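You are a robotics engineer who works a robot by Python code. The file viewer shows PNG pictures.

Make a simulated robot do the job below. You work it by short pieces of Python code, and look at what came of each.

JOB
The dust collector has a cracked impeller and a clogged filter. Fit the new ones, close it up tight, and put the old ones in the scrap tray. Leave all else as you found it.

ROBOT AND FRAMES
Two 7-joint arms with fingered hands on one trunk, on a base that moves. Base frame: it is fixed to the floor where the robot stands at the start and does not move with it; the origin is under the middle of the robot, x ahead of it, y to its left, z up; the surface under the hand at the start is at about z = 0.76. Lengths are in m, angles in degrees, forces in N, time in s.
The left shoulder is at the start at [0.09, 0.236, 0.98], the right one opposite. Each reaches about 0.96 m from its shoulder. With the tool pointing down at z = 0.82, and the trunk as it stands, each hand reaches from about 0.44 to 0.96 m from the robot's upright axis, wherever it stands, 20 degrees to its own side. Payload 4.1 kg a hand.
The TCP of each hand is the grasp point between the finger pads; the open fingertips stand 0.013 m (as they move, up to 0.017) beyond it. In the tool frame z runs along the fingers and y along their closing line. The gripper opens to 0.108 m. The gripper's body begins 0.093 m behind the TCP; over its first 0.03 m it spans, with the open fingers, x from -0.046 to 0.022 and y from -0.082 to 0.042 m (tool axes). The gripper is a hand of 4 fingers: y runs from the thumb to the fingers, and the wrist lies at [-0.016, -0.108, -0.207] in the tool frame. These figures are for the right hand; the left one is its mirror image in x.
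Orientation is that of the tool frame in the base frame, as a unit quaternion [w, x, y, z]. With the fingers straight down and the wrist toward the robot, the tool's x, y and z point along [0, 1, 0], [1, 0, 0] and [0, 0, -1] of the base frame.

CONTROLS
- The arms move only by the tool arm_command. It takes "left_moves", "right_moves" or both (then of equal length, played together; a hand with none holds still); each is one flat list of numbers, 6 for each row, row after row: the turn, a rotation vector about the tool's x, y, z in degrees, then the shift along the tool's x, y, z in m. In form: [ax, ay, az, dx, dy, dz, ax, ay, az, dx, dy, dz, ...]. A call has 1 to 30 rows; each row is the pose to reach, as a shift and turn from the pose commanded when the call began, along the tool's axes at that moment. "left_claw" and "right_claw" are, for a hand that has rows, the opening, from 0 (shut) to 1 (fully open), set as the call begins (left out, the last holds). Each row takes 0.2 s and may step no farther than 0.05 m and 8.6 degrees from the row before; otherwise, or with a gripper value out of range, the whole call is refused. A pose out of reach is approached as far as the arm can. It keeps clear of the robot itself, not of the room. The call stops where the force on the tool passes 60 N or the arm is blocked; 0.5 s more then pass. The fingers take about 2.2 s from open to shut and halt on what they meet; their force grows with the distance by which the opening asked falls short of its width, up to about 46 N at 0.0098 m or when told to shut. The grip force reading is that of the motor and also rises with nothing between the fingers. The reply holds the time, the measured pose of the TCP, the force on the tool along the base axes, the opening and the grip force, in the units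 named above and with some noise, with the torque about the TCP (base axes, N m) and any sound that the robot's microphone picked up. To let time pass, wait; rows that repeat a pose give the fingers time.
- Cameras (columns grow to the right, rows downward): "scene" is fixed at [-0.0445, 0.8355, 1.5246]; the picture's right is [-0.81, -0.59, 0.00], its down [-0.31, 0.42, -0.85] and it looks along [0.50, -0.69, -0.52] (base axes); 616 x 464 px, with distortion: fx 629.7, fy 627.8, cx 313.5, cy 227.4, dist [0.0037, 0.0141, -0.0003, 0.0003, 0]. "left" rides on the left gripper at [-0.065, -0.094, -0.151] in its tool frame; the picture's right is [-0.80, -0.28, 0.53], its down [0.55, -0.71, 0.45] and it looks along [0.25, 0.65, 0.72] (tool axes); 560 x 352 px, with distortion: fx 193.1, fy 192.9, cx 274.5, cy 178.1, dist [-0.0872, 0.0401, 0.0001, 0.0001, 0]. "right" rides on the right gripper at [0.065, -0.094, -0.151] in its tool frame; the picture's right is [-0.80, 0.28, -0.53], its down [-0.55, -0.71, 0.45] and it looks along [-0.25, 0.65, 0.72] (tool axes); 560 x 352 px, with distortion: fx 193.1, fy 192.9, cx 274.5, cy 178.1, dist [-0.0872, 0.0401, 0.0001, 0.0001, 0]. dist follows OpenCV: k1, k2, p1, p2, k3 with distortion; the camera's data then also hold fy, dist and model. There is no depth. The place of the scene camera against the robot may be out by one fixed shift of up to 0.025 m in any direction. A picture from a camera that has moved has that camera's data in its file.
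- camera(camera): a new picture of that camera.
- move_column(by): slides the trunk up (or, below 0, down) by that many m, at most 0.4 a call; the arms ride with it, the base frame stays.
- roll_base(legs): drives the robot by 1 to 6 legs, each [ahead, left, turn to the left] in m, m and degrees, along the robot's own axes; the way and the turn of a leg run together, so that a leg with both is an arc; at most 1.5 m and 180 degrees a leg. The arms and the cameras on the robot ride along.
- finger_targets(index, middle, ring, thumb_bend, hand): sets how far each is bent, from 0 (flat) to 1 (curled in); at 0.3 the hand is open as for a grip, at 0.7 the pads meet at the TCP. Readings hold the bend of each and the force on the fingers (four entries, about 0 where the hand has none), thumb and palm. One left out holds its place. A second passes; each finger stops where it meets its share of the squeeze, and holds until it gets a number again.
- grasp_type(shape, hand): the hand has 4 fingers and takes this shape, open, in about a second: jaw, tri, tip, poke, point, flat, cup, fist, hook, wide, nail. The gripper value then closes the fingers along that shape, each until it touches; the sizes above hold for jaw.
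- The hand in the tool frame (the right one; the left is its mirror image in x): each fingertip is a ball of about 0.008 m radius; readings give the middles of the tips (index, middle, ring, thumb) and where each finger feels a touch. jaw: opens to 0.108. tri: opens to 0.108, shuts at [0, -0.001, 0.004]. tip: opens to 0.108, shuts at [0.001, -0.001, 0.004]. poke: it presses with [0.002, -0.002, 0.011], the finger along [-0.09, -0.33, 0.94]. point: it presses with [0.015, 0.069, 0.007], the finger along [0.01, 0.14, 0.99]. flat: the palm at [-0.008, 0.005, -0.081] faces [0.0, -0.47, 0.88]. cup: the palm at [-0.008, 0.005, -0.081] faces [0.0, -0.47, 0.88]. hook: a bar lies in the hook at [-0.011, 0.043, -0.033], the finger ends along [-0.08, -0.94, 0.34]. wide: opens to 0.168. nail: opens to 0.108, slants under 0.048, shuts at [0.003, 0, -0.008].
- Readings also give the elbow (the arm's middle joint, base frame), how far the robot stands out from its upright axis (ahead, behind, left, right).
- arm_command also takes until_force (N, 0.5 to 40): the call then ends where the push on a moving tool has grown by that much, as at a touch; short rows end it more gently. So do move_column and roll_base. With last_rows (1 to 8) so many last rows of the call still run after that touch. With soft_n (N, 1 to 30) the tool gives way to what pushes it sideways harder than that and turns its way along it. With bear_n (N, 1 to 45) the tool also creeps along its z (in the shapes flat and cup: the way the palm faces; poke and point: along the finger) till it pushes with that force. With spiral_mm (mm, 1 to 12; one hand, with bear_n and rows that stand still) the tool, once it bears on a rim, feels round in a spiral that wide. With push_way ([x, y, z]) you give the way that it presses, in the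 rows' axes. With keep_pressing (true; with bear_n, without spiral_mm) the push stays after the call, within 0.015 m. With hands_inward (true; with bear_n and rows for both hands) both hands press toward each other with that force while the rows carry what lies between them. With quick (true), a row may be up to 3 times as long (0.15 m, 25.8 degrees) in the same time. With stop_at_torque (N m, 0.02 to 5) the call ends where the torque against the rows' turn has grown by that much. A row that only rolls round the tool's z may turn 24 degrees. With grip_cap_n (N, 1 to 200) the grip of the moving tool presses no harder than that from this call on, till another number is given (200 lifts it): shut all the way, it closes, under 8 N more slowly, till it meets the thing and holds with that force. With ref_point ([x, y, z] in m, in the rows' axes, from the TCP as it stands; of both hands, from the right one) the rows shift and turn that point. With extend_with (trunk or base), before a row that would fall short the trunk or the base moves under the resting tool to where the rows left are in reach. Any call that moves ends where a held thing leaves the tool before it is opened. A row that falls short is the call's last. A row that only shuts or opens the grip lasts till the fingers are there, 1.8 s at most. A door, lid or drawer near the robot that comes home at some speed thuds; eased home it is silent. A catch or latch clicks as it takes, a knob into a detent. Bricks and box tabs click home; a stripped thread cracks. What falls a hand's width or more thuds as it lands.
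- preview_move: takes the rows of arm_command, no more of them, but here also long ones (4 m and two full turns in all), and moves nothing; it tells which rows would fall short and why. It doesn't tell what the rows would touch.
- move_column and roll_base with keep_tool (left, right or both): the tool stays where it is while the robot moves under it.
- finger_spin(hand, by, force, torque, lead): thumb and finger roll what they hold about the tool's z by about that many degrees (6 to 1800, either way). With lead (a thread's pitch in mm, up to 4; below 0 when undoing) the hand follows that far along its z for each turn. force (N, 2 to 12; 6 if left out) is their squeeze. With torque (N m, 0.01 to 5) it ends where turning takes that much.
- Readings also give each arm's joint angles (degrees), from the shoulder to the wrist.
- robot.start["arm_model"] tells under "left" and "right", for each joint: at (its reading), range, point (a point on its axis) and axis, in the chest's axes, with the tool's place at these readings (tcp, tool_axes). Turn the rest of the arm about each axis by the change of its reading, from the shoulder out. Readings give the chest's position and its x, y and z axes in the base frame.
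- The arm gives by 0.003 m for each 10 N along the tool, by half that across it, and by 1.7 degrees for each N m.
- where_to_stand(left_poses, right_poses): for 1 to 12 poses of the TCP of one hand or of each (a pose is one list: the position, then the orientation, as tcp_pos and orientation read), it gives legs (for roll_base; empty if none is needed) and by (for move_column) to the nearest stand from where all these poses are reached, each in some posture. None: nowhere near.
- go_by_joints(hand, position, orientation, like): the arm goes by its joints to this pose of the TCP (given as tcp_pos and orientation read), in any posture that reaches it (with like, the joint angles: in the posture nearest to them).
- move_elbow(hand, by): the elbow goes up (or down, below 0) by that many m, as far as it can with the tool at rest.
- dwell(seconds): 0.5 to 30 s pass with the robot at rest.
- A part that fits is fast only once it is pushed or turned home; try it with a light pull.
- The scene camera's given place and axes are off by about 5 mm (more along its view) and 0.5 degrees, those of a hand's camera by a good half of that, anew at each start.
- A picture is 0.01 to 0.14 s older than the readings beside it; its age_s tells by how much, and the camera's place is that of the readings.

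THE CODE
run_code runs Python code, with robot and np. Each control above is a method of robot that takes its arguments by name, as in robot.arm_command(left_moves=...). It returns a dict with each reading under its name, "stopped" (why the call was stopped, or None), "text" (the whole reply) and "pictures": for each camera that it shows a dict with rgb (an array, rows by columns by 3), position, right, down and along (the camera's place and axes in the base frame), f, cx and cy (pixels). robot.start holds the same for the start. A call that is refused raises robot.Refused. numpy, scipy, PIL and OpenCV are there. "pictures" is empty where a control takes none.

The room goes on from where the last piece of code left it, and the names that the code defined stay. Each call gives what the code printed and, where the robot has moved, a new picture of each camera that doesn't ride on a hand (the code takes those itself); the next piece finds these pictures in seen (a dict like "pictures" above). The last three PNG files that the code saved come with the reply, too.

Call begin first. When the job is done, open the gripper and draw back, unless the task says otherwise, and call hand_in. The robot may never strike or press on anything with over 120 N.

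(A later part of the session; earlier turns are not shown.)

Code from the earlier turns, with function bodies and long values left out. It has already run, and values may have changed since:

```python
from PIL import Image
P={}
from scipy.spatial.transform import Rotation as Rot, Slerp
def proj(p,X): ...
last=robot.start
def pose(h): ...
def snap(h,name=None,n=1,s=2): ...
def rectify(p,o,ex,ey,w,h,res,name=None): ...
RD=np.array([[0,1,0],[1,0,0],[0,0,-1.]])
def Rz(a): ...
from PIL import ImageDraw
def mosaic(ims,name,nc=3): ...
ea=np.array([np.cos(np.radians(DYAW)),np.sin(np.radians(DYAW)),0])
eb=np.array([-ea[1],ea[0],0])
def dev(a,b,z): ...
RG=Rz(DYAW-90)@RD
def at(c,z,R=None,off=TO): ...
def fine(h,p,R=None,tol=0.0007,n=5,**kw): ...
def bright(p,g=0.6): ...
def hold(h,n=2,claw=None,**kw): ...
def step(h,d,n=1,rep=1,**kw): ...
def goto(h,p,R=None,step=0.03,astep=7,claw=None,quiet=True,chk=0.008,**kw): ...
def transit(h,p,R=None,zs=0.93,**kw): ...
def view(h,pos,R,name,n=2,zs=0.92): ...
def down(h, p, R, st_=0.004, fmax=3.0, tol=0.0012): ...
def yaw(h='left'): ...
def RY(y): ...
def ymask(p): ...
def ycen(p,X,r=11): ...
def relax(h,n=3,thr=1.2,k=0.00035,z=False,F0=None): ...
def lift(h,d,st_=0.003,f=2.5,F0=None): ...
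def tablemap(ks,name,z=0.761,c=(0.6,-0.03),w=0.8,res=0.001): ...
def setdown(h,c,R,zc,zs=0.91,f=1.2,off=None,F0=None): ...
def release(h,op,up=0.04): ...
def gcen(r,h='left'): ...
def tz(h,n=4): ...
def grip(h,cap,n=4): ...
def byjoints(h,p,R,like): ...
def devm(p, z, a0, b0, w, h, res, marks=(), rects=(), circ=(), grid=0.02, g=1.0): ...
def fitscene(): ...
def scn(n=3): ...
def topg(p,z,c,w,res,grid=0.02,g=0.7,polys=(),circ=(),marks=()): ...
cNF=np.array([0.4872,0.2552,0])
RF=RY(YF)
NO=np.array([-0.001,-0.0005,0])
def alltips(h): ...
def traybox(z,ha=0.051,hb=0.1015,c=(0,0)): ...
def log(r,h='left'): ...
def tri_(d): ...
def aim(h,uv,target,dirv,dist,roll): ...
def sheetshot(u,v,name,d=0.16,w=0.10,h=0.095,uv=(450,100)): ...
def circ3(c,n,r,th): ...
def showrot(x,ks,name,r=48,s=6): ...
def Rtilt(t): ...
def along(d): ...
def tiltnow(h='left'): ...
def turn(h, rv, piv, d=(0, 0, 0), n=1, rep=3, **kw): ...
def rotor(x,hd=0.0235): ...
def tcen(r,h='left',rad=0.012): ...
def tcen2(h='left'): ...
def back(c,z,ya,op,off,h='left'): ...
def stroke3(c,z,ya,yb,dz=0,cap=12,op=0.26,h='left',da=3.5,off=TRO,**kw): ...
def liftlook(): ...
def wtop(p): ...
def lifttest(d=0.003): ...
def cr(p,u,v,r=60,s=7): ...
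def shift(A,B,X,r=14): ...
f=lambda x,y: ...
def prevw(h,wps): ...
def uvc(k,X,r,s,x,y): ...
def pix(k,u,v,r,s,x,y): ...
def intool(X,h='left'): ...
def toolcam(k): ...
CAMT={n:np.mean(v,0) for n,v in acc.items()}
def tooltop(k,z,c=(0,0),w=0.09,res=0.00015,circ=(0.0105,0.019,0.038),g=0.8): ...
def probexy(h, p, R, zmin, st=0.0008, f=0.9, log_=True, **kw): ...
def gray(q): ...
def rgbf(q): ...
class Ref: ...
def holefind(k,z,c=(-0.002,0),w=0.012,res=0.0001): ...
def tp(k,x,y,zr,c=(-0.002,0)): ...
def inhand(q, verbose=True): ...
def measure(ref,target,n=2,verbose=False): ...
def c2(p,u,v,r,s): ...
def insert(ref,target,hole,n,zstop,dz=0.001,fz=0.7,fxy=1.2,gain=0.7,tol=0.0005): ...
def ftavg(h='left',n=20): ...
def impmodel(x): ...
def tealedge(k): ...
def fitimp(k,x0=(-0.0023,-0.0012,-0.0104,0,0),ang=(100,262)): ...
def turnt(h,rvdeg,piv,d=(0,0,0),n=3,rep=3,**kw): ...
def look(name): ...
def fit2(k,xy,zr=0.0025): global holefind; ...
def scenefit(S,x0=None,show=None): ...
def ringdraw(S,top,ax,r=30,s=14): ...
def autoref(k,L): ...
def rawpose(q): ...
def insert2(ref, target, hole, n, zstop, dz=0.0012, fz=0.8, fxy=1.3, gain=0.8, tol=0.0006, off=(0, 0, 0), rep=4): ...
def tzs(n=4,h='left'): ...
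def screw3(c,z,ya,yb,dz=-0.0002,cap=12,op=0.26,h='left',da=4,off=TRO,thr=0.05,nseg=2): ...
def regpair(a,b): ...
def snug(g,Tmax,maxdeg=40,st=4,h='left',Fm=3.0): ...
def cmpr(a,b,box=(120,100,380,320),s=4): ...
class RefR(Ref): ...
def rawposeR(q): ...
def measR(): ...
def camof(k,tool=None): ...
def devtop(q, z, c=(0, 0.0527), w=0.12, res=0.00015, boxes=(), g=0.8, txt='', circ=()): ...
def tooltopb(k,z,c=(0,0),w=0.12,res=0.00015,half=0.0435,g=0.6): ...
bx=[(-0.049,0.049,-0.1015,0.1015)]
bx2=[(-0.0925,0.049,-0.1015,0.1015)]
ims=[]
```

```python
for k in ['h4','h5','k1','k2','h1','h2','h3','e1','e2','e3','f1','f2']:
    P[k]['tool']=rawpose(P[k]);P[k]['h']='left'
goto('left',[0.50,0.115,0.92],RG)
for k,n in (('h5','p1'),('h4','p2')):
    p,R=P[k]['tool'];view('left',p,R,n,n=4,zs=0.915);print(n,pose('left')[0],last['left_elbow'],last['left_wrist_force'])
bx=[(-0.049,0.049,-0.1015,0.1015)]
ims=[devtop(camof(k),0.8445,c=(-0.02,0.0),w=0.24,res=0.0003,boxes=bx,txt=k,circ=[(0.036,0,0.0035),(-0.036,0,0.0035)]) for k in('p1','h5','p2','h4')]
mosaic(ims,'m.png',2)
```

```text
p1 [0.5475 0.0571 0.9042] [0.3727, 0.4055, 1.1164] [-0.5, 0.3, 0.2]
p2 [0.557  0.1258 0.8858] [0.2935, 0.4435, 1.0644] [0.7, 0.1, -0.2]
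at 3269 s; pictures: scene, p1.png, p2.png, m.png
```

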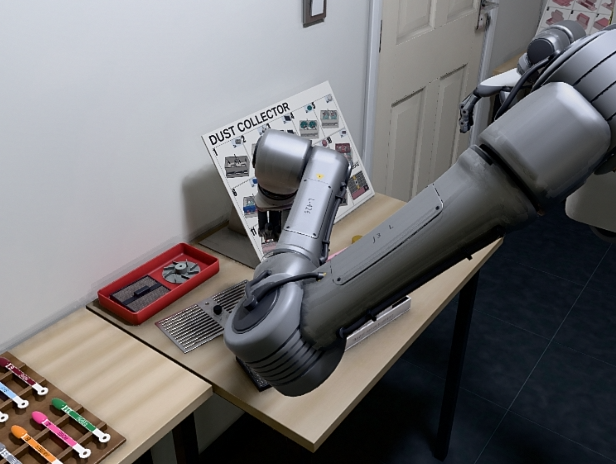

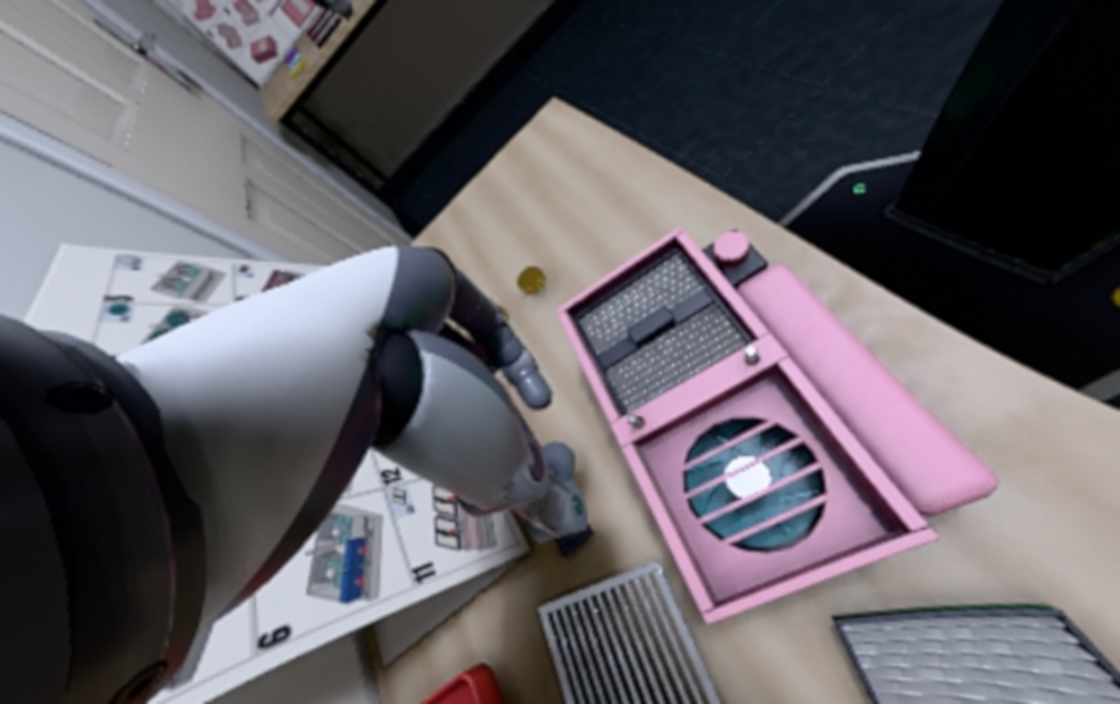

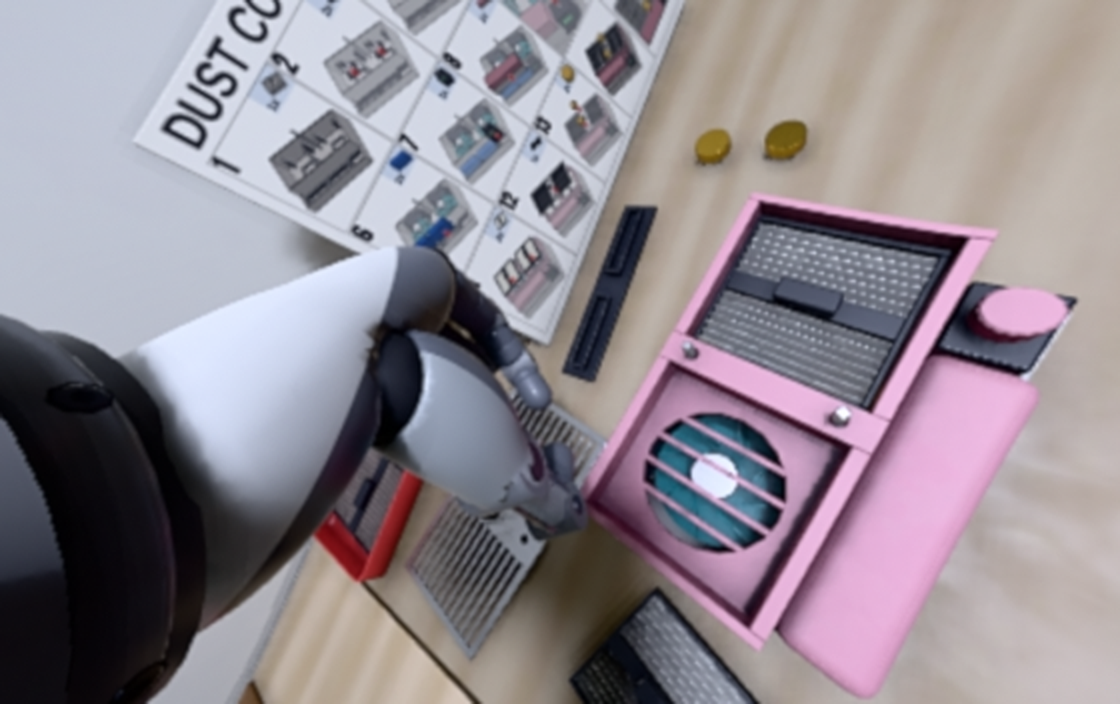

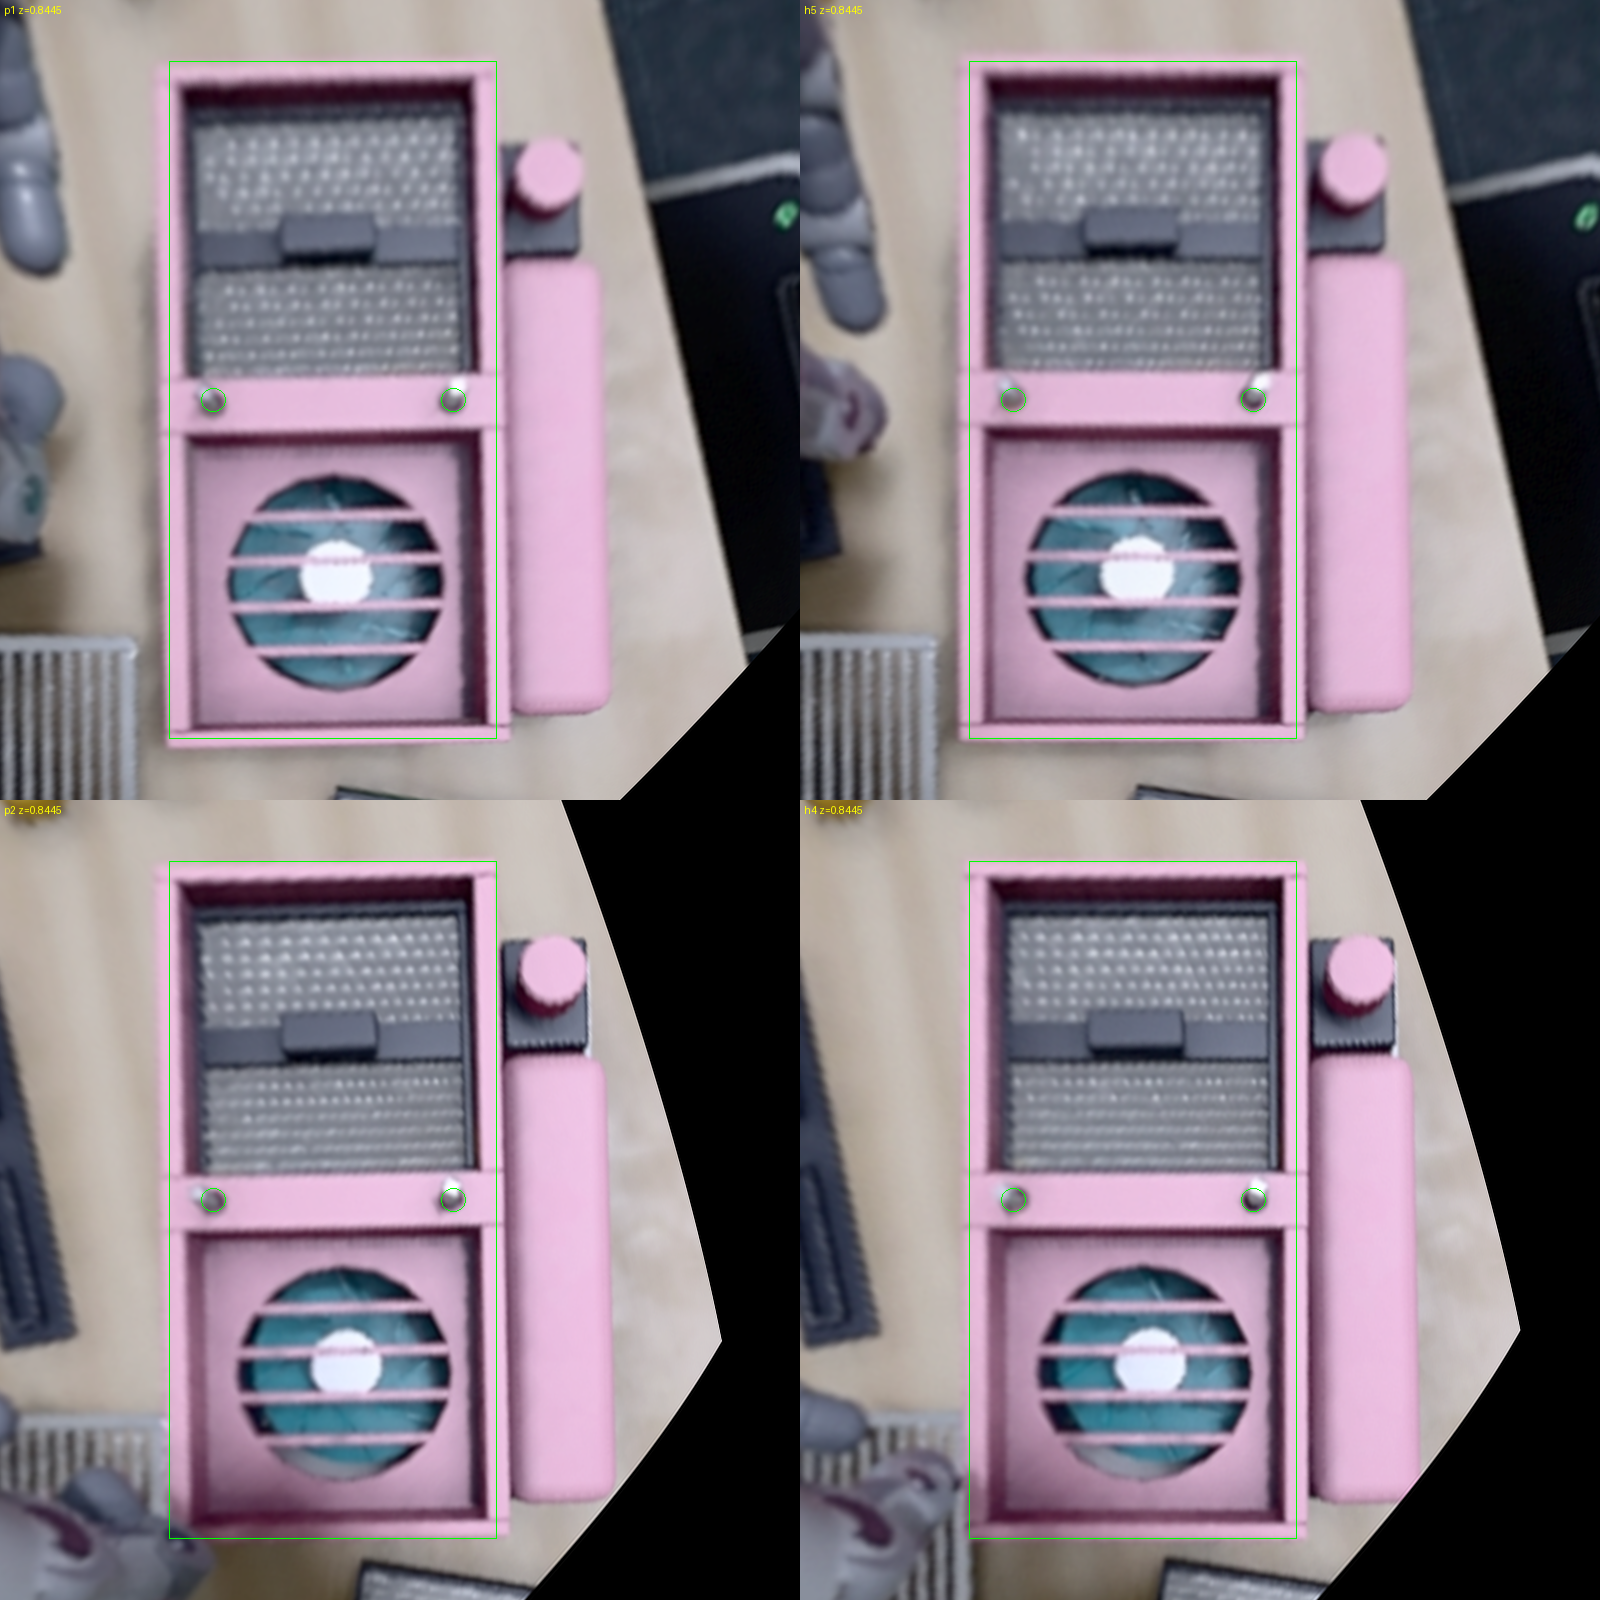

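```python
goto('left',[0.55,0.15,0.92],RY(-60))
transit('left',at(cNF,0.83,RF,NO),RF,zs=0.92)
hold('left',2,0.175)
fine('left',at(cNF,0.785,RF,NO),RF)
q=snap('left','nf0',n=4);q['tool']=pose('left');q['h']='left';print(last['left_fingertips'],last['left_elbow'],last['left_joints'] if 'left_joints' in last else '')
zt=q['tool'][0][2]-0.772
mosaic([tooltopb('nf0',zt,(-0.001,0.0))],'m.png',1)
print(zt)
```

```text
left at [0.4877 0.2538 0.785 ] err mm [-0.3 -0.6  0. ] F [0.8, -0.2, -1.2] elbow [0.2572, 0.5176, 1.1088]
[[-0.0024, 0.0174, -0.0078], [0.009, -0.0052, -0.0508], [0.0273, -0.0076, -0.0593], [-0.0018, -0.0173, -0.0085]] [0.2572, 0.5176, 1.1088] 
0.013000000000000012
at 3277 s; pictures: scene, nf0.png, m.png
```

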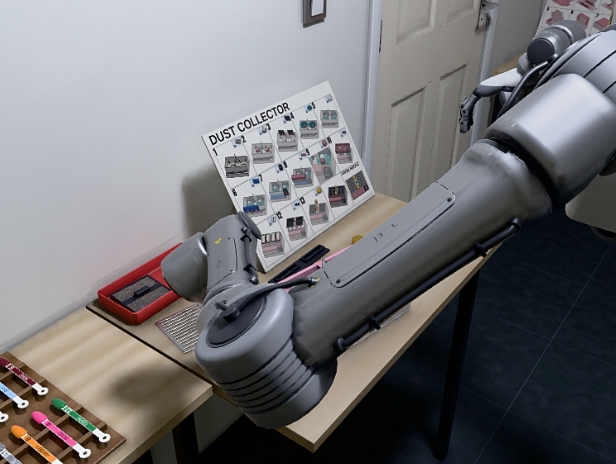

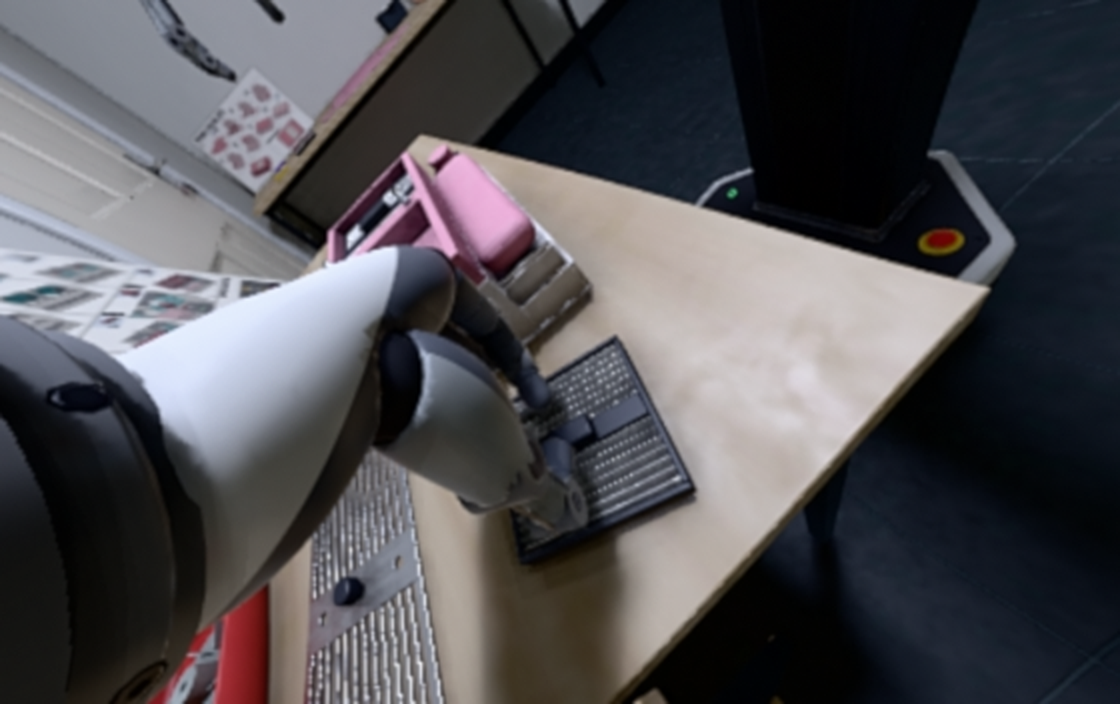

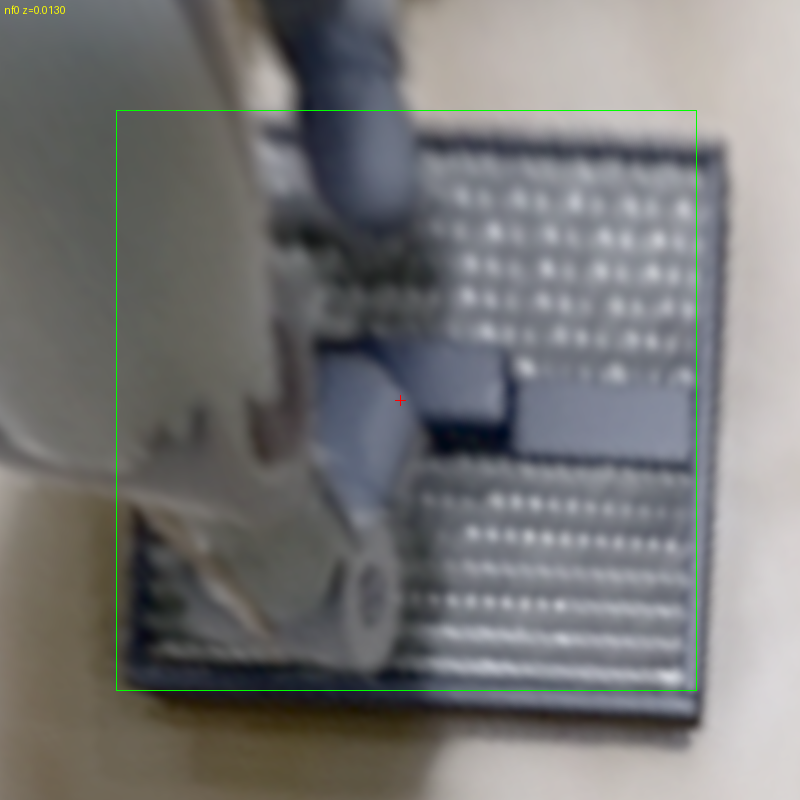

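```python
p0,R0=pose('left');tgt=at(cNF,0.7745,RF,NO)+RF@np.array([-0.0012,-0.0003,0])
down('left',tgt,RF)
probexy('left',tgt,RF,0.768,st=0.0008,f=1.0)
q=snap('left','nf1',n=4);q['tool']=pose('left');q['h']='left'
r=hold('left',10,0.0,grip_cap_n=6,bear_n=3);log(r);print(r['left_fingertips'],r['left_touch'])
r=hold('left',3,0.0,grip_cap_n=8,ok=True);log(r)
q=snap('left','nf2',n=4);q['tool']=pose('left');q['h']='left'
r=step('left',[0,0,0.015],3,2,ok=True);log(r);print(r['left_fingertips'],r['left_touch'],r['time'])
q=snap('left','nf3',n=4);q['tool']=pose('left');q['h']='left'
mosaic([tooltopb(k,-0.0015,(-0.001,0.0)) for k in ('nf2','nf3')],'m.png',2)
```

```text
[0.4871, 0.2564, 0.7756] [-0.1 -0.1 -0.4] [0.1, 0.0, 0.0, 0.0, 0.0, 0.0]
   [0.487, 0.2564, 0.7747] [-0.4  0.2 -0.4] [0.1, 0.0, 0.1, 0.0, 0.1, 0.1]
   [0.4856, 0.2552, 0.7729] [-0.1 -0.2  0.1] [0.0, 0.0, 0.0, 0.0, 0.1, 0.0]
   [0.4876, 0.2548, 0.7731] [-0.4  0.1 -0.4] [0.0, 0.0, 0.0, 0.1, 0.0, 0.0]
   [0.4875, 0.2536, 0.7708] [ 0.   0.3 -0.4] [0.1, 0.0, 0.0, 0.1, 0.0, 0.0]
   [0.4873, 0.2555, 0.7702] [-0.1  0.   0.2] [1.4, 0.0, 0.0, 0.0, 0.0, 0.0]
   [0.4871, 0.2556, 0.7705] [-0.4  0.2  1. ] [1.2, 0.0, 0.1, 0.0, 0.0, 0.0]
   [0.4871, 0.2551, 0.7703] [-0.1  0.5  2.3] [2.9, 0.0, 0.0, 0.1, 0.1, 0.0]
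yaw -109.0 tcp [0.4873 0.2534 0.7701] mid [0.4861 0.2554 0.7791] mid_t [-1.8 -1.6 -9. ] w 0.0089 ff [6.2, 0.0, 0.0] 7.6 F [0.  0.6 2.7] T [-0.02, 0.03, -0.03]
[[-0.0027, 0.0103, -0.0087], [0.0089, -0.001, -0.0641], [0.0269, -0.005, -0.0713], [-0.0008, -0.0134, -0.0094]] [[-0.0039, 0.0057, -0.0057], None, None, [-0.0028, -0.0068, -0.0073]]
yaw -109.0 tcp [0.4874 0.2533 0.7701] mid [0.4862 0.2554 0.7791] mid_t [-1.8 -1.6 -9. ] w 0.009 ff [8.3, 0.0, 0.0] 7.5 F [0.2 1.1 3.3] T [-0.01, 0.02, 0.02]
yaw -109.1 tcp [0.4862 0.2554 0.7833] mid [0.484  0.2566 0.7912] mid_t [-2.4 -0.4 -7.9] w 0.007 ff [6.6, 0.1, 0.0] 6.6 F [-0.1  0.2 -0.3] T [0.02, 0.03, -0.01]
[[-0.0028, 0.0109, -0.0069], [0.0089, -0.001, -0.0641], [0.0269, -0.005, -0.0713], [-0.002, -0.0117, -0.0089]] [[-0.0034, 0.0058, -0.0061], None, None, [-0.0023, -0.006, -0.0071]] 3291.8
at 3292 s; pictures: scene, nf2.png, nf3.png, m.png
```

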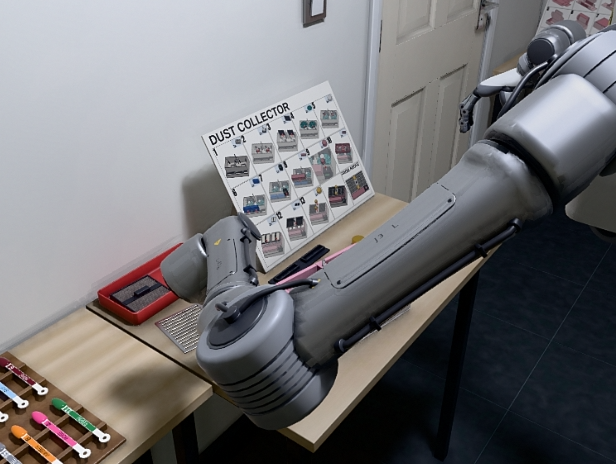

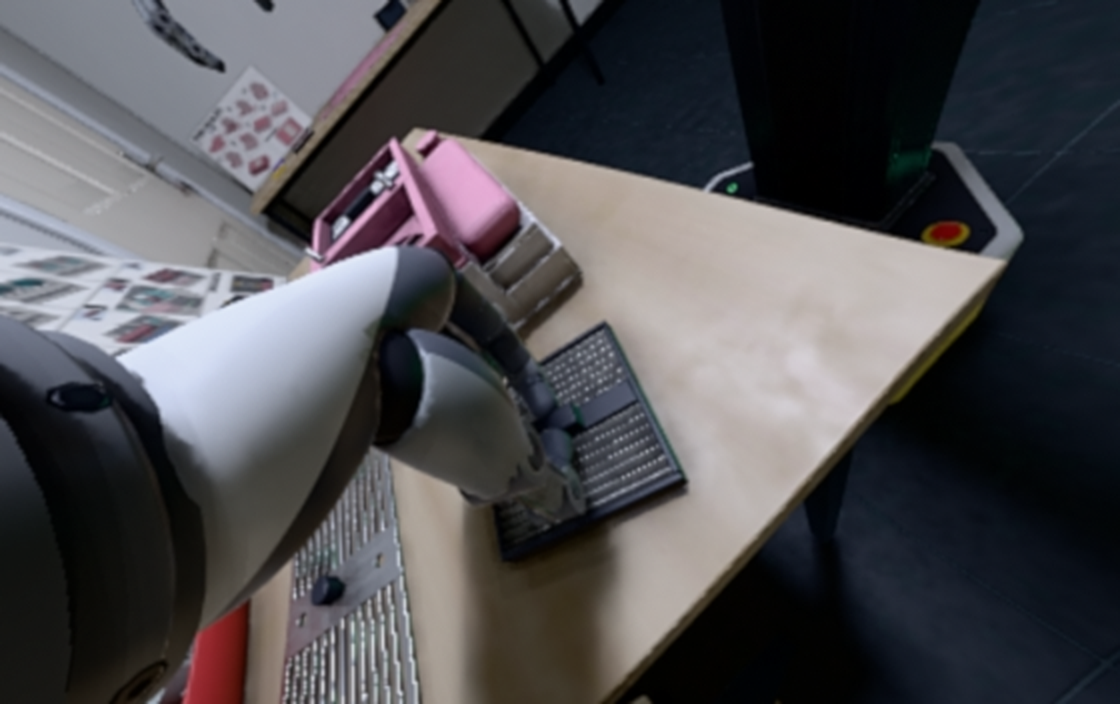

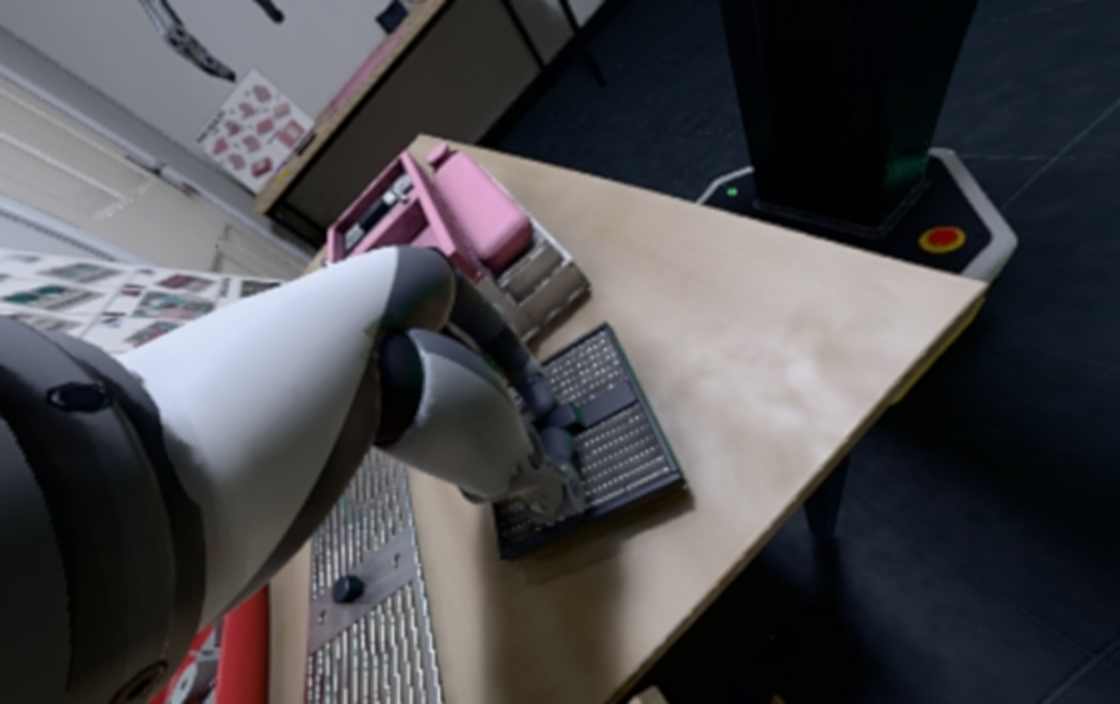

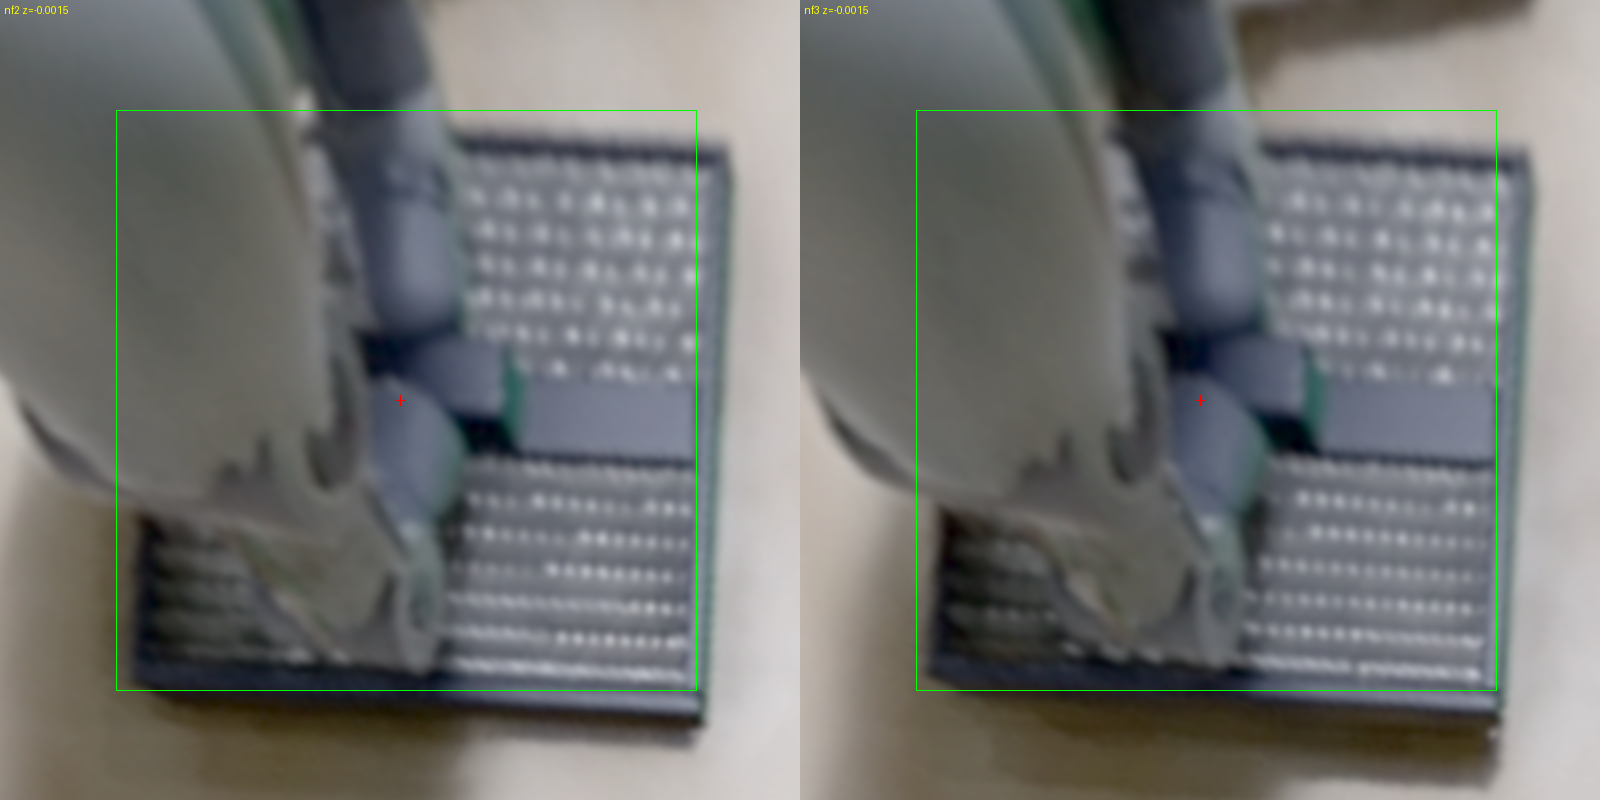

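```python
refP=Ref('p0',[(606,250,0.838,0.013),(560,240,0.8445,0.008),(748,466,0.823,0.008),(796,436,0.823,0.008),(735,490,0.8445,0.006),(560,300,0.835,0.010),(640,262,0.823,0.007),(812,462,0.80,0.008)])
FC=np.array([-0.0048,-0.0011,0.0106])   # middle of the filter's underside, tool frame
PK=dev(-0.0032,0.0549,0.8445)
YI=-98.4;RI=RY(YI)
pt=PK+[0,0,0.006]-RI@FC;print(pt)
p0,R0=pose('left')
goto('left',[p0[0],p0[1],0.885],R0,step=0.02)
goto('left',[pt[0],pt[1],0.885],RI,step=0.025)
r=goto('left',pt,RI,step=0.012);log(r);print(r['time'],r['left_fingertips'],r['left_touch'])
q=snap('left','nf4',n=4);q['tool']=pose('left');q['h']='left'
pp,RR=refP.fit(q,*pose('left'),verbose=True);print(pp,np.degrees(Rot.from_matrix(RR@RD.T).as_rotvec()),'err',((PK-(pp+RR@FC))*1000).round(1))
mosaic([tooltopb('nf4',-0.0004,(-0.001,0.0)),devtop(camof('nf4',(pp,RR)),0.8445,boxes=[(-0.0032-0.0445,-0.0032+0.0445,0.0549-0.044,0.0549+0.044)])],'m.png',2)
```

```text
[0.4955 0.1198 0.8611]
yaw -98.4 tcp [0.4945 0.1209 0.8615] mid [0.492  0.1212 0.87  ] mid_t [-2.5  0.  -8.6] w 0.0083 ff [6.5, 0.1, 0.0] 6.5 F [ 1.  -1.  -0.5] T [-0.01, -0.02, -0.04]
3297.0 [[-0.003, 0.0117, -0.0082], [0.0089, -0.001, -0.0641], [0.0269, -0.005, -0.0713], [-0.002, -0.0117, -0.0089]] [[-0.003, 0.0068, -0.0079], None, None, [-0.0028, -0.005, -0.0079]]
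  n 8 of 8 res px [0.11 0.39 0.79 0.06 0.45 0.08 0.71 0.12] ncc [0.99, 1.0, 0.99, 0.96, 0.94, 0.95, 0.96, 0.98] dp [ 1.2 -0.1 -0.7] dr [ 0.04  0.39 -0.04]
[0.4957 0.1208 0.8608] [ -0.0327   0.2293 -98.4144] err [-0.2 -1.1 -5.7]
at 3297 s; pictures: scene, nf4.png, m.png
```

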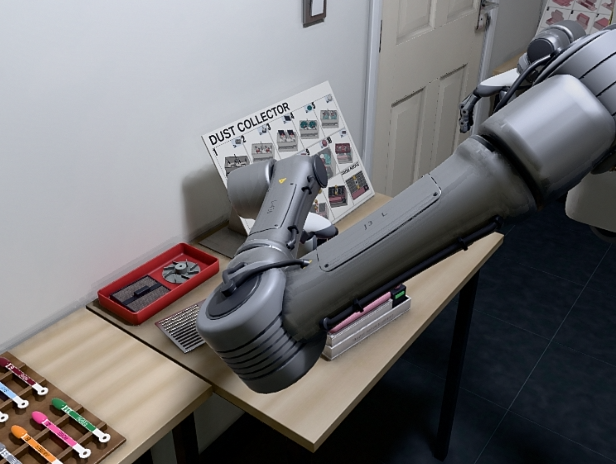

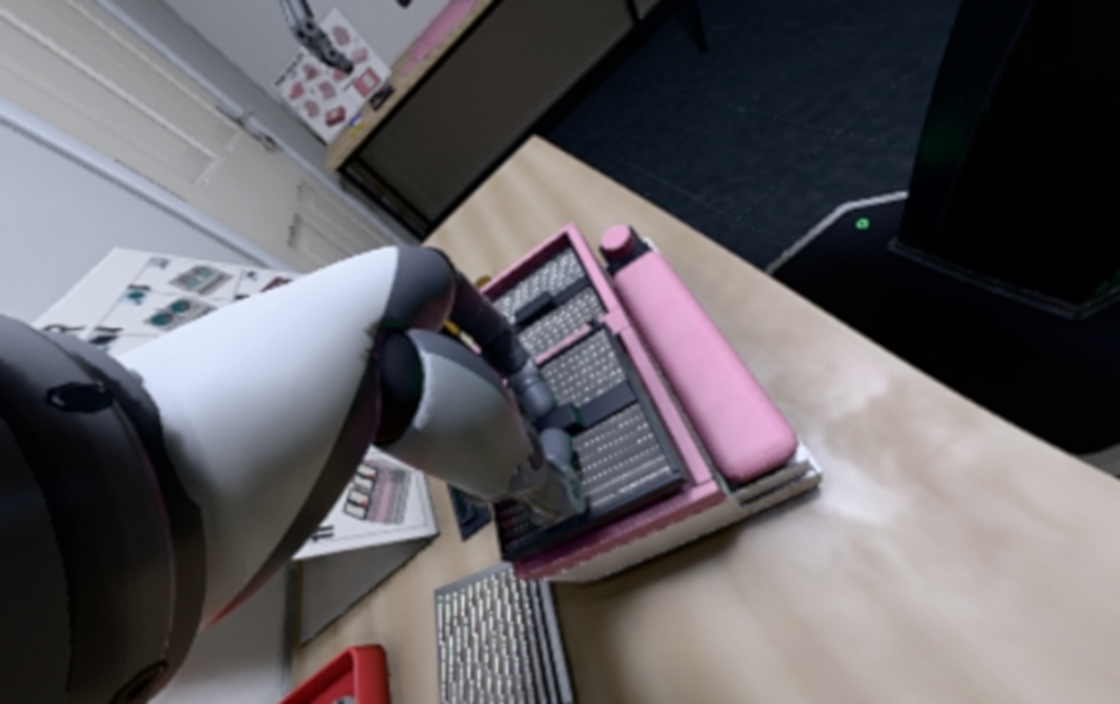

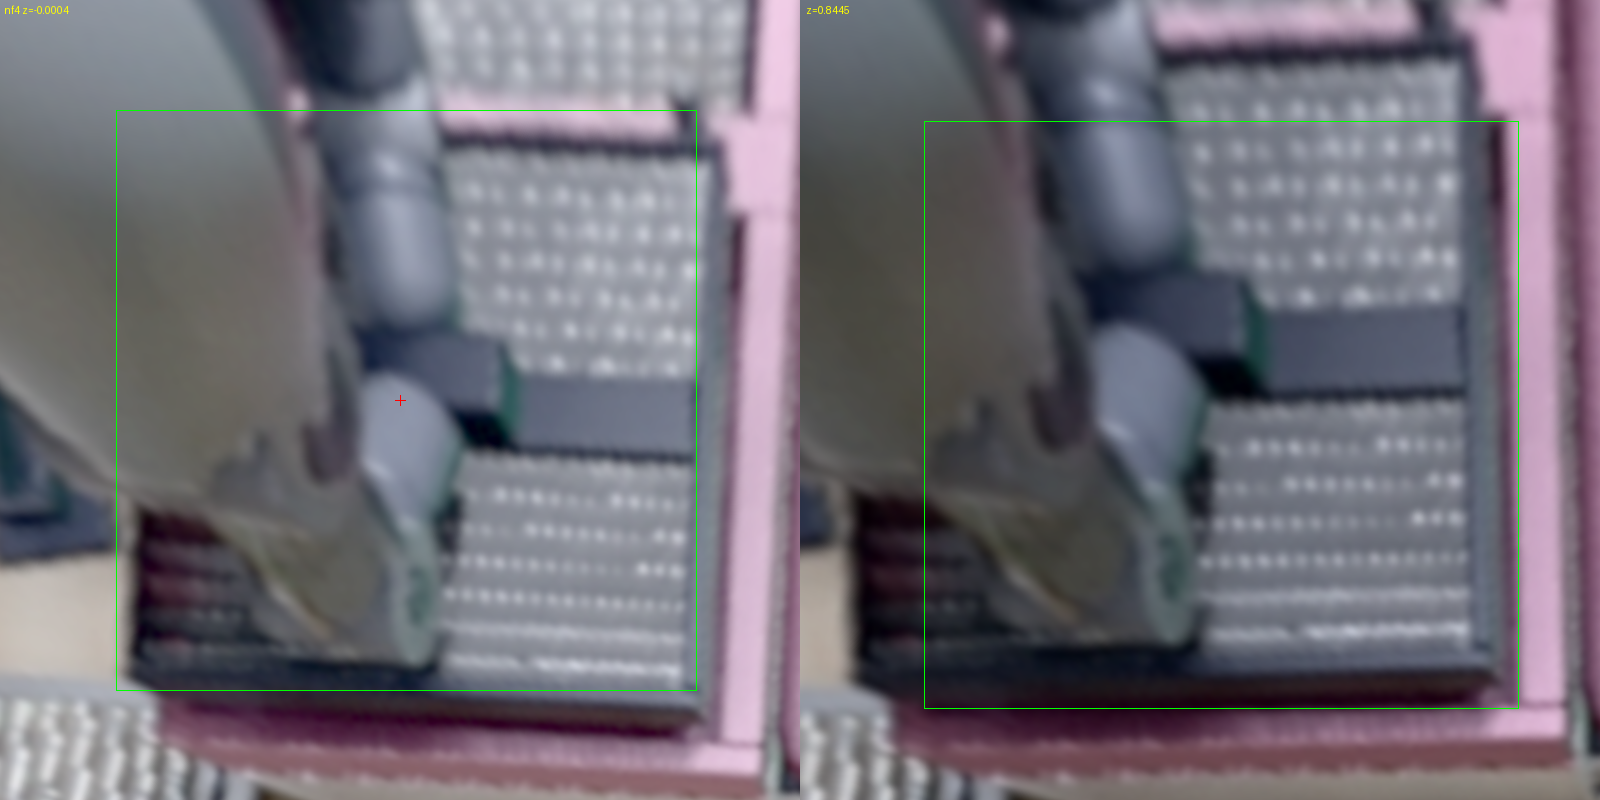

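```python
ims=[devtop(camof('h2'),0.835,c=(0,0.0527),w=0.11,res=0.00014,txt='h2',g=0.5,boxes=[(-0.0435,0.0435,0.0527-0.0435,0.0527+0.0435)]),devtop(camof('h2'),0.8445,c=(0,0.0527),w=0.11,res=0.00014,txt='h2',g=0.7,boxes=[(-0.0435,0.0435,0.0527-0.0435,0.0527+0.0435)])]
ims+=[devtop(camof('p2'),0.835,c=(0,-0.0527),w=0.11,res=0.00014,txt='p2',g=0.5,boxes=[(-0.0435,0.0435,-0.0527-0.0435,-0.0527+0.0435)]),devtop(camof('p2'),0.8445,c=(0,-0.0527),w=0.11,res=0.00014,txt='p2',g=0.7,boxes=[(-0.0435,0.0435,-0.0527-0.0435,-0.0527+0.0435)])]
mosaic(ims,'m.png',2)
def drawbox(k,c,yawd,sx,sy,h,s=6,box=(230,140,380,300),g=0.5):
    q=toolcam(k);im=Image.fromarray(bright(q,g)['rgb']).crop(box).resize(((box[2]-box[0])*s,(box[3]-box[1])*s),Image.LANCZOS);d=ImageDraw.Draw(im)
    Rr=Rz(yawd)
    for zz,col in((-h,(255,0,0)),(0,(0,255,0))):
        pts=[c+Rr@np.array([x*sx/2,y*sy/2,zz]) for x,y in((1,1),(1,-1),(-1,-1),(-1,1))]
        for X in pts:
            u,v=proj(q,X)[0];u=(u+0.5-box[0])*s;v=(v+0.5-box[1])*s;d.ellipse([u-3,v-3,u+3,v+3],outline=col)
        for i in range(4):
            for t in np.linspace(0,1,15)[1:-1]:
                u,v=proj(q,pts[i]*t+pts[(i+1)%4]*(1-t))[0];u=(u+0.5-box[0])*s;v=(v+0.5-box[1])*s;d.ellipse([u-1,v-1,u+1,v+1],fill=col)
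    return im
mosaic([drawbox(k,np.array([-0.0044,-0.0009,0.0106]),3.0,0.086,0.085,0.011) for k in('nf3','nf4')],'m2.png',2)
```

```text
at 3297 s; pictures: m.png, m2.png
```

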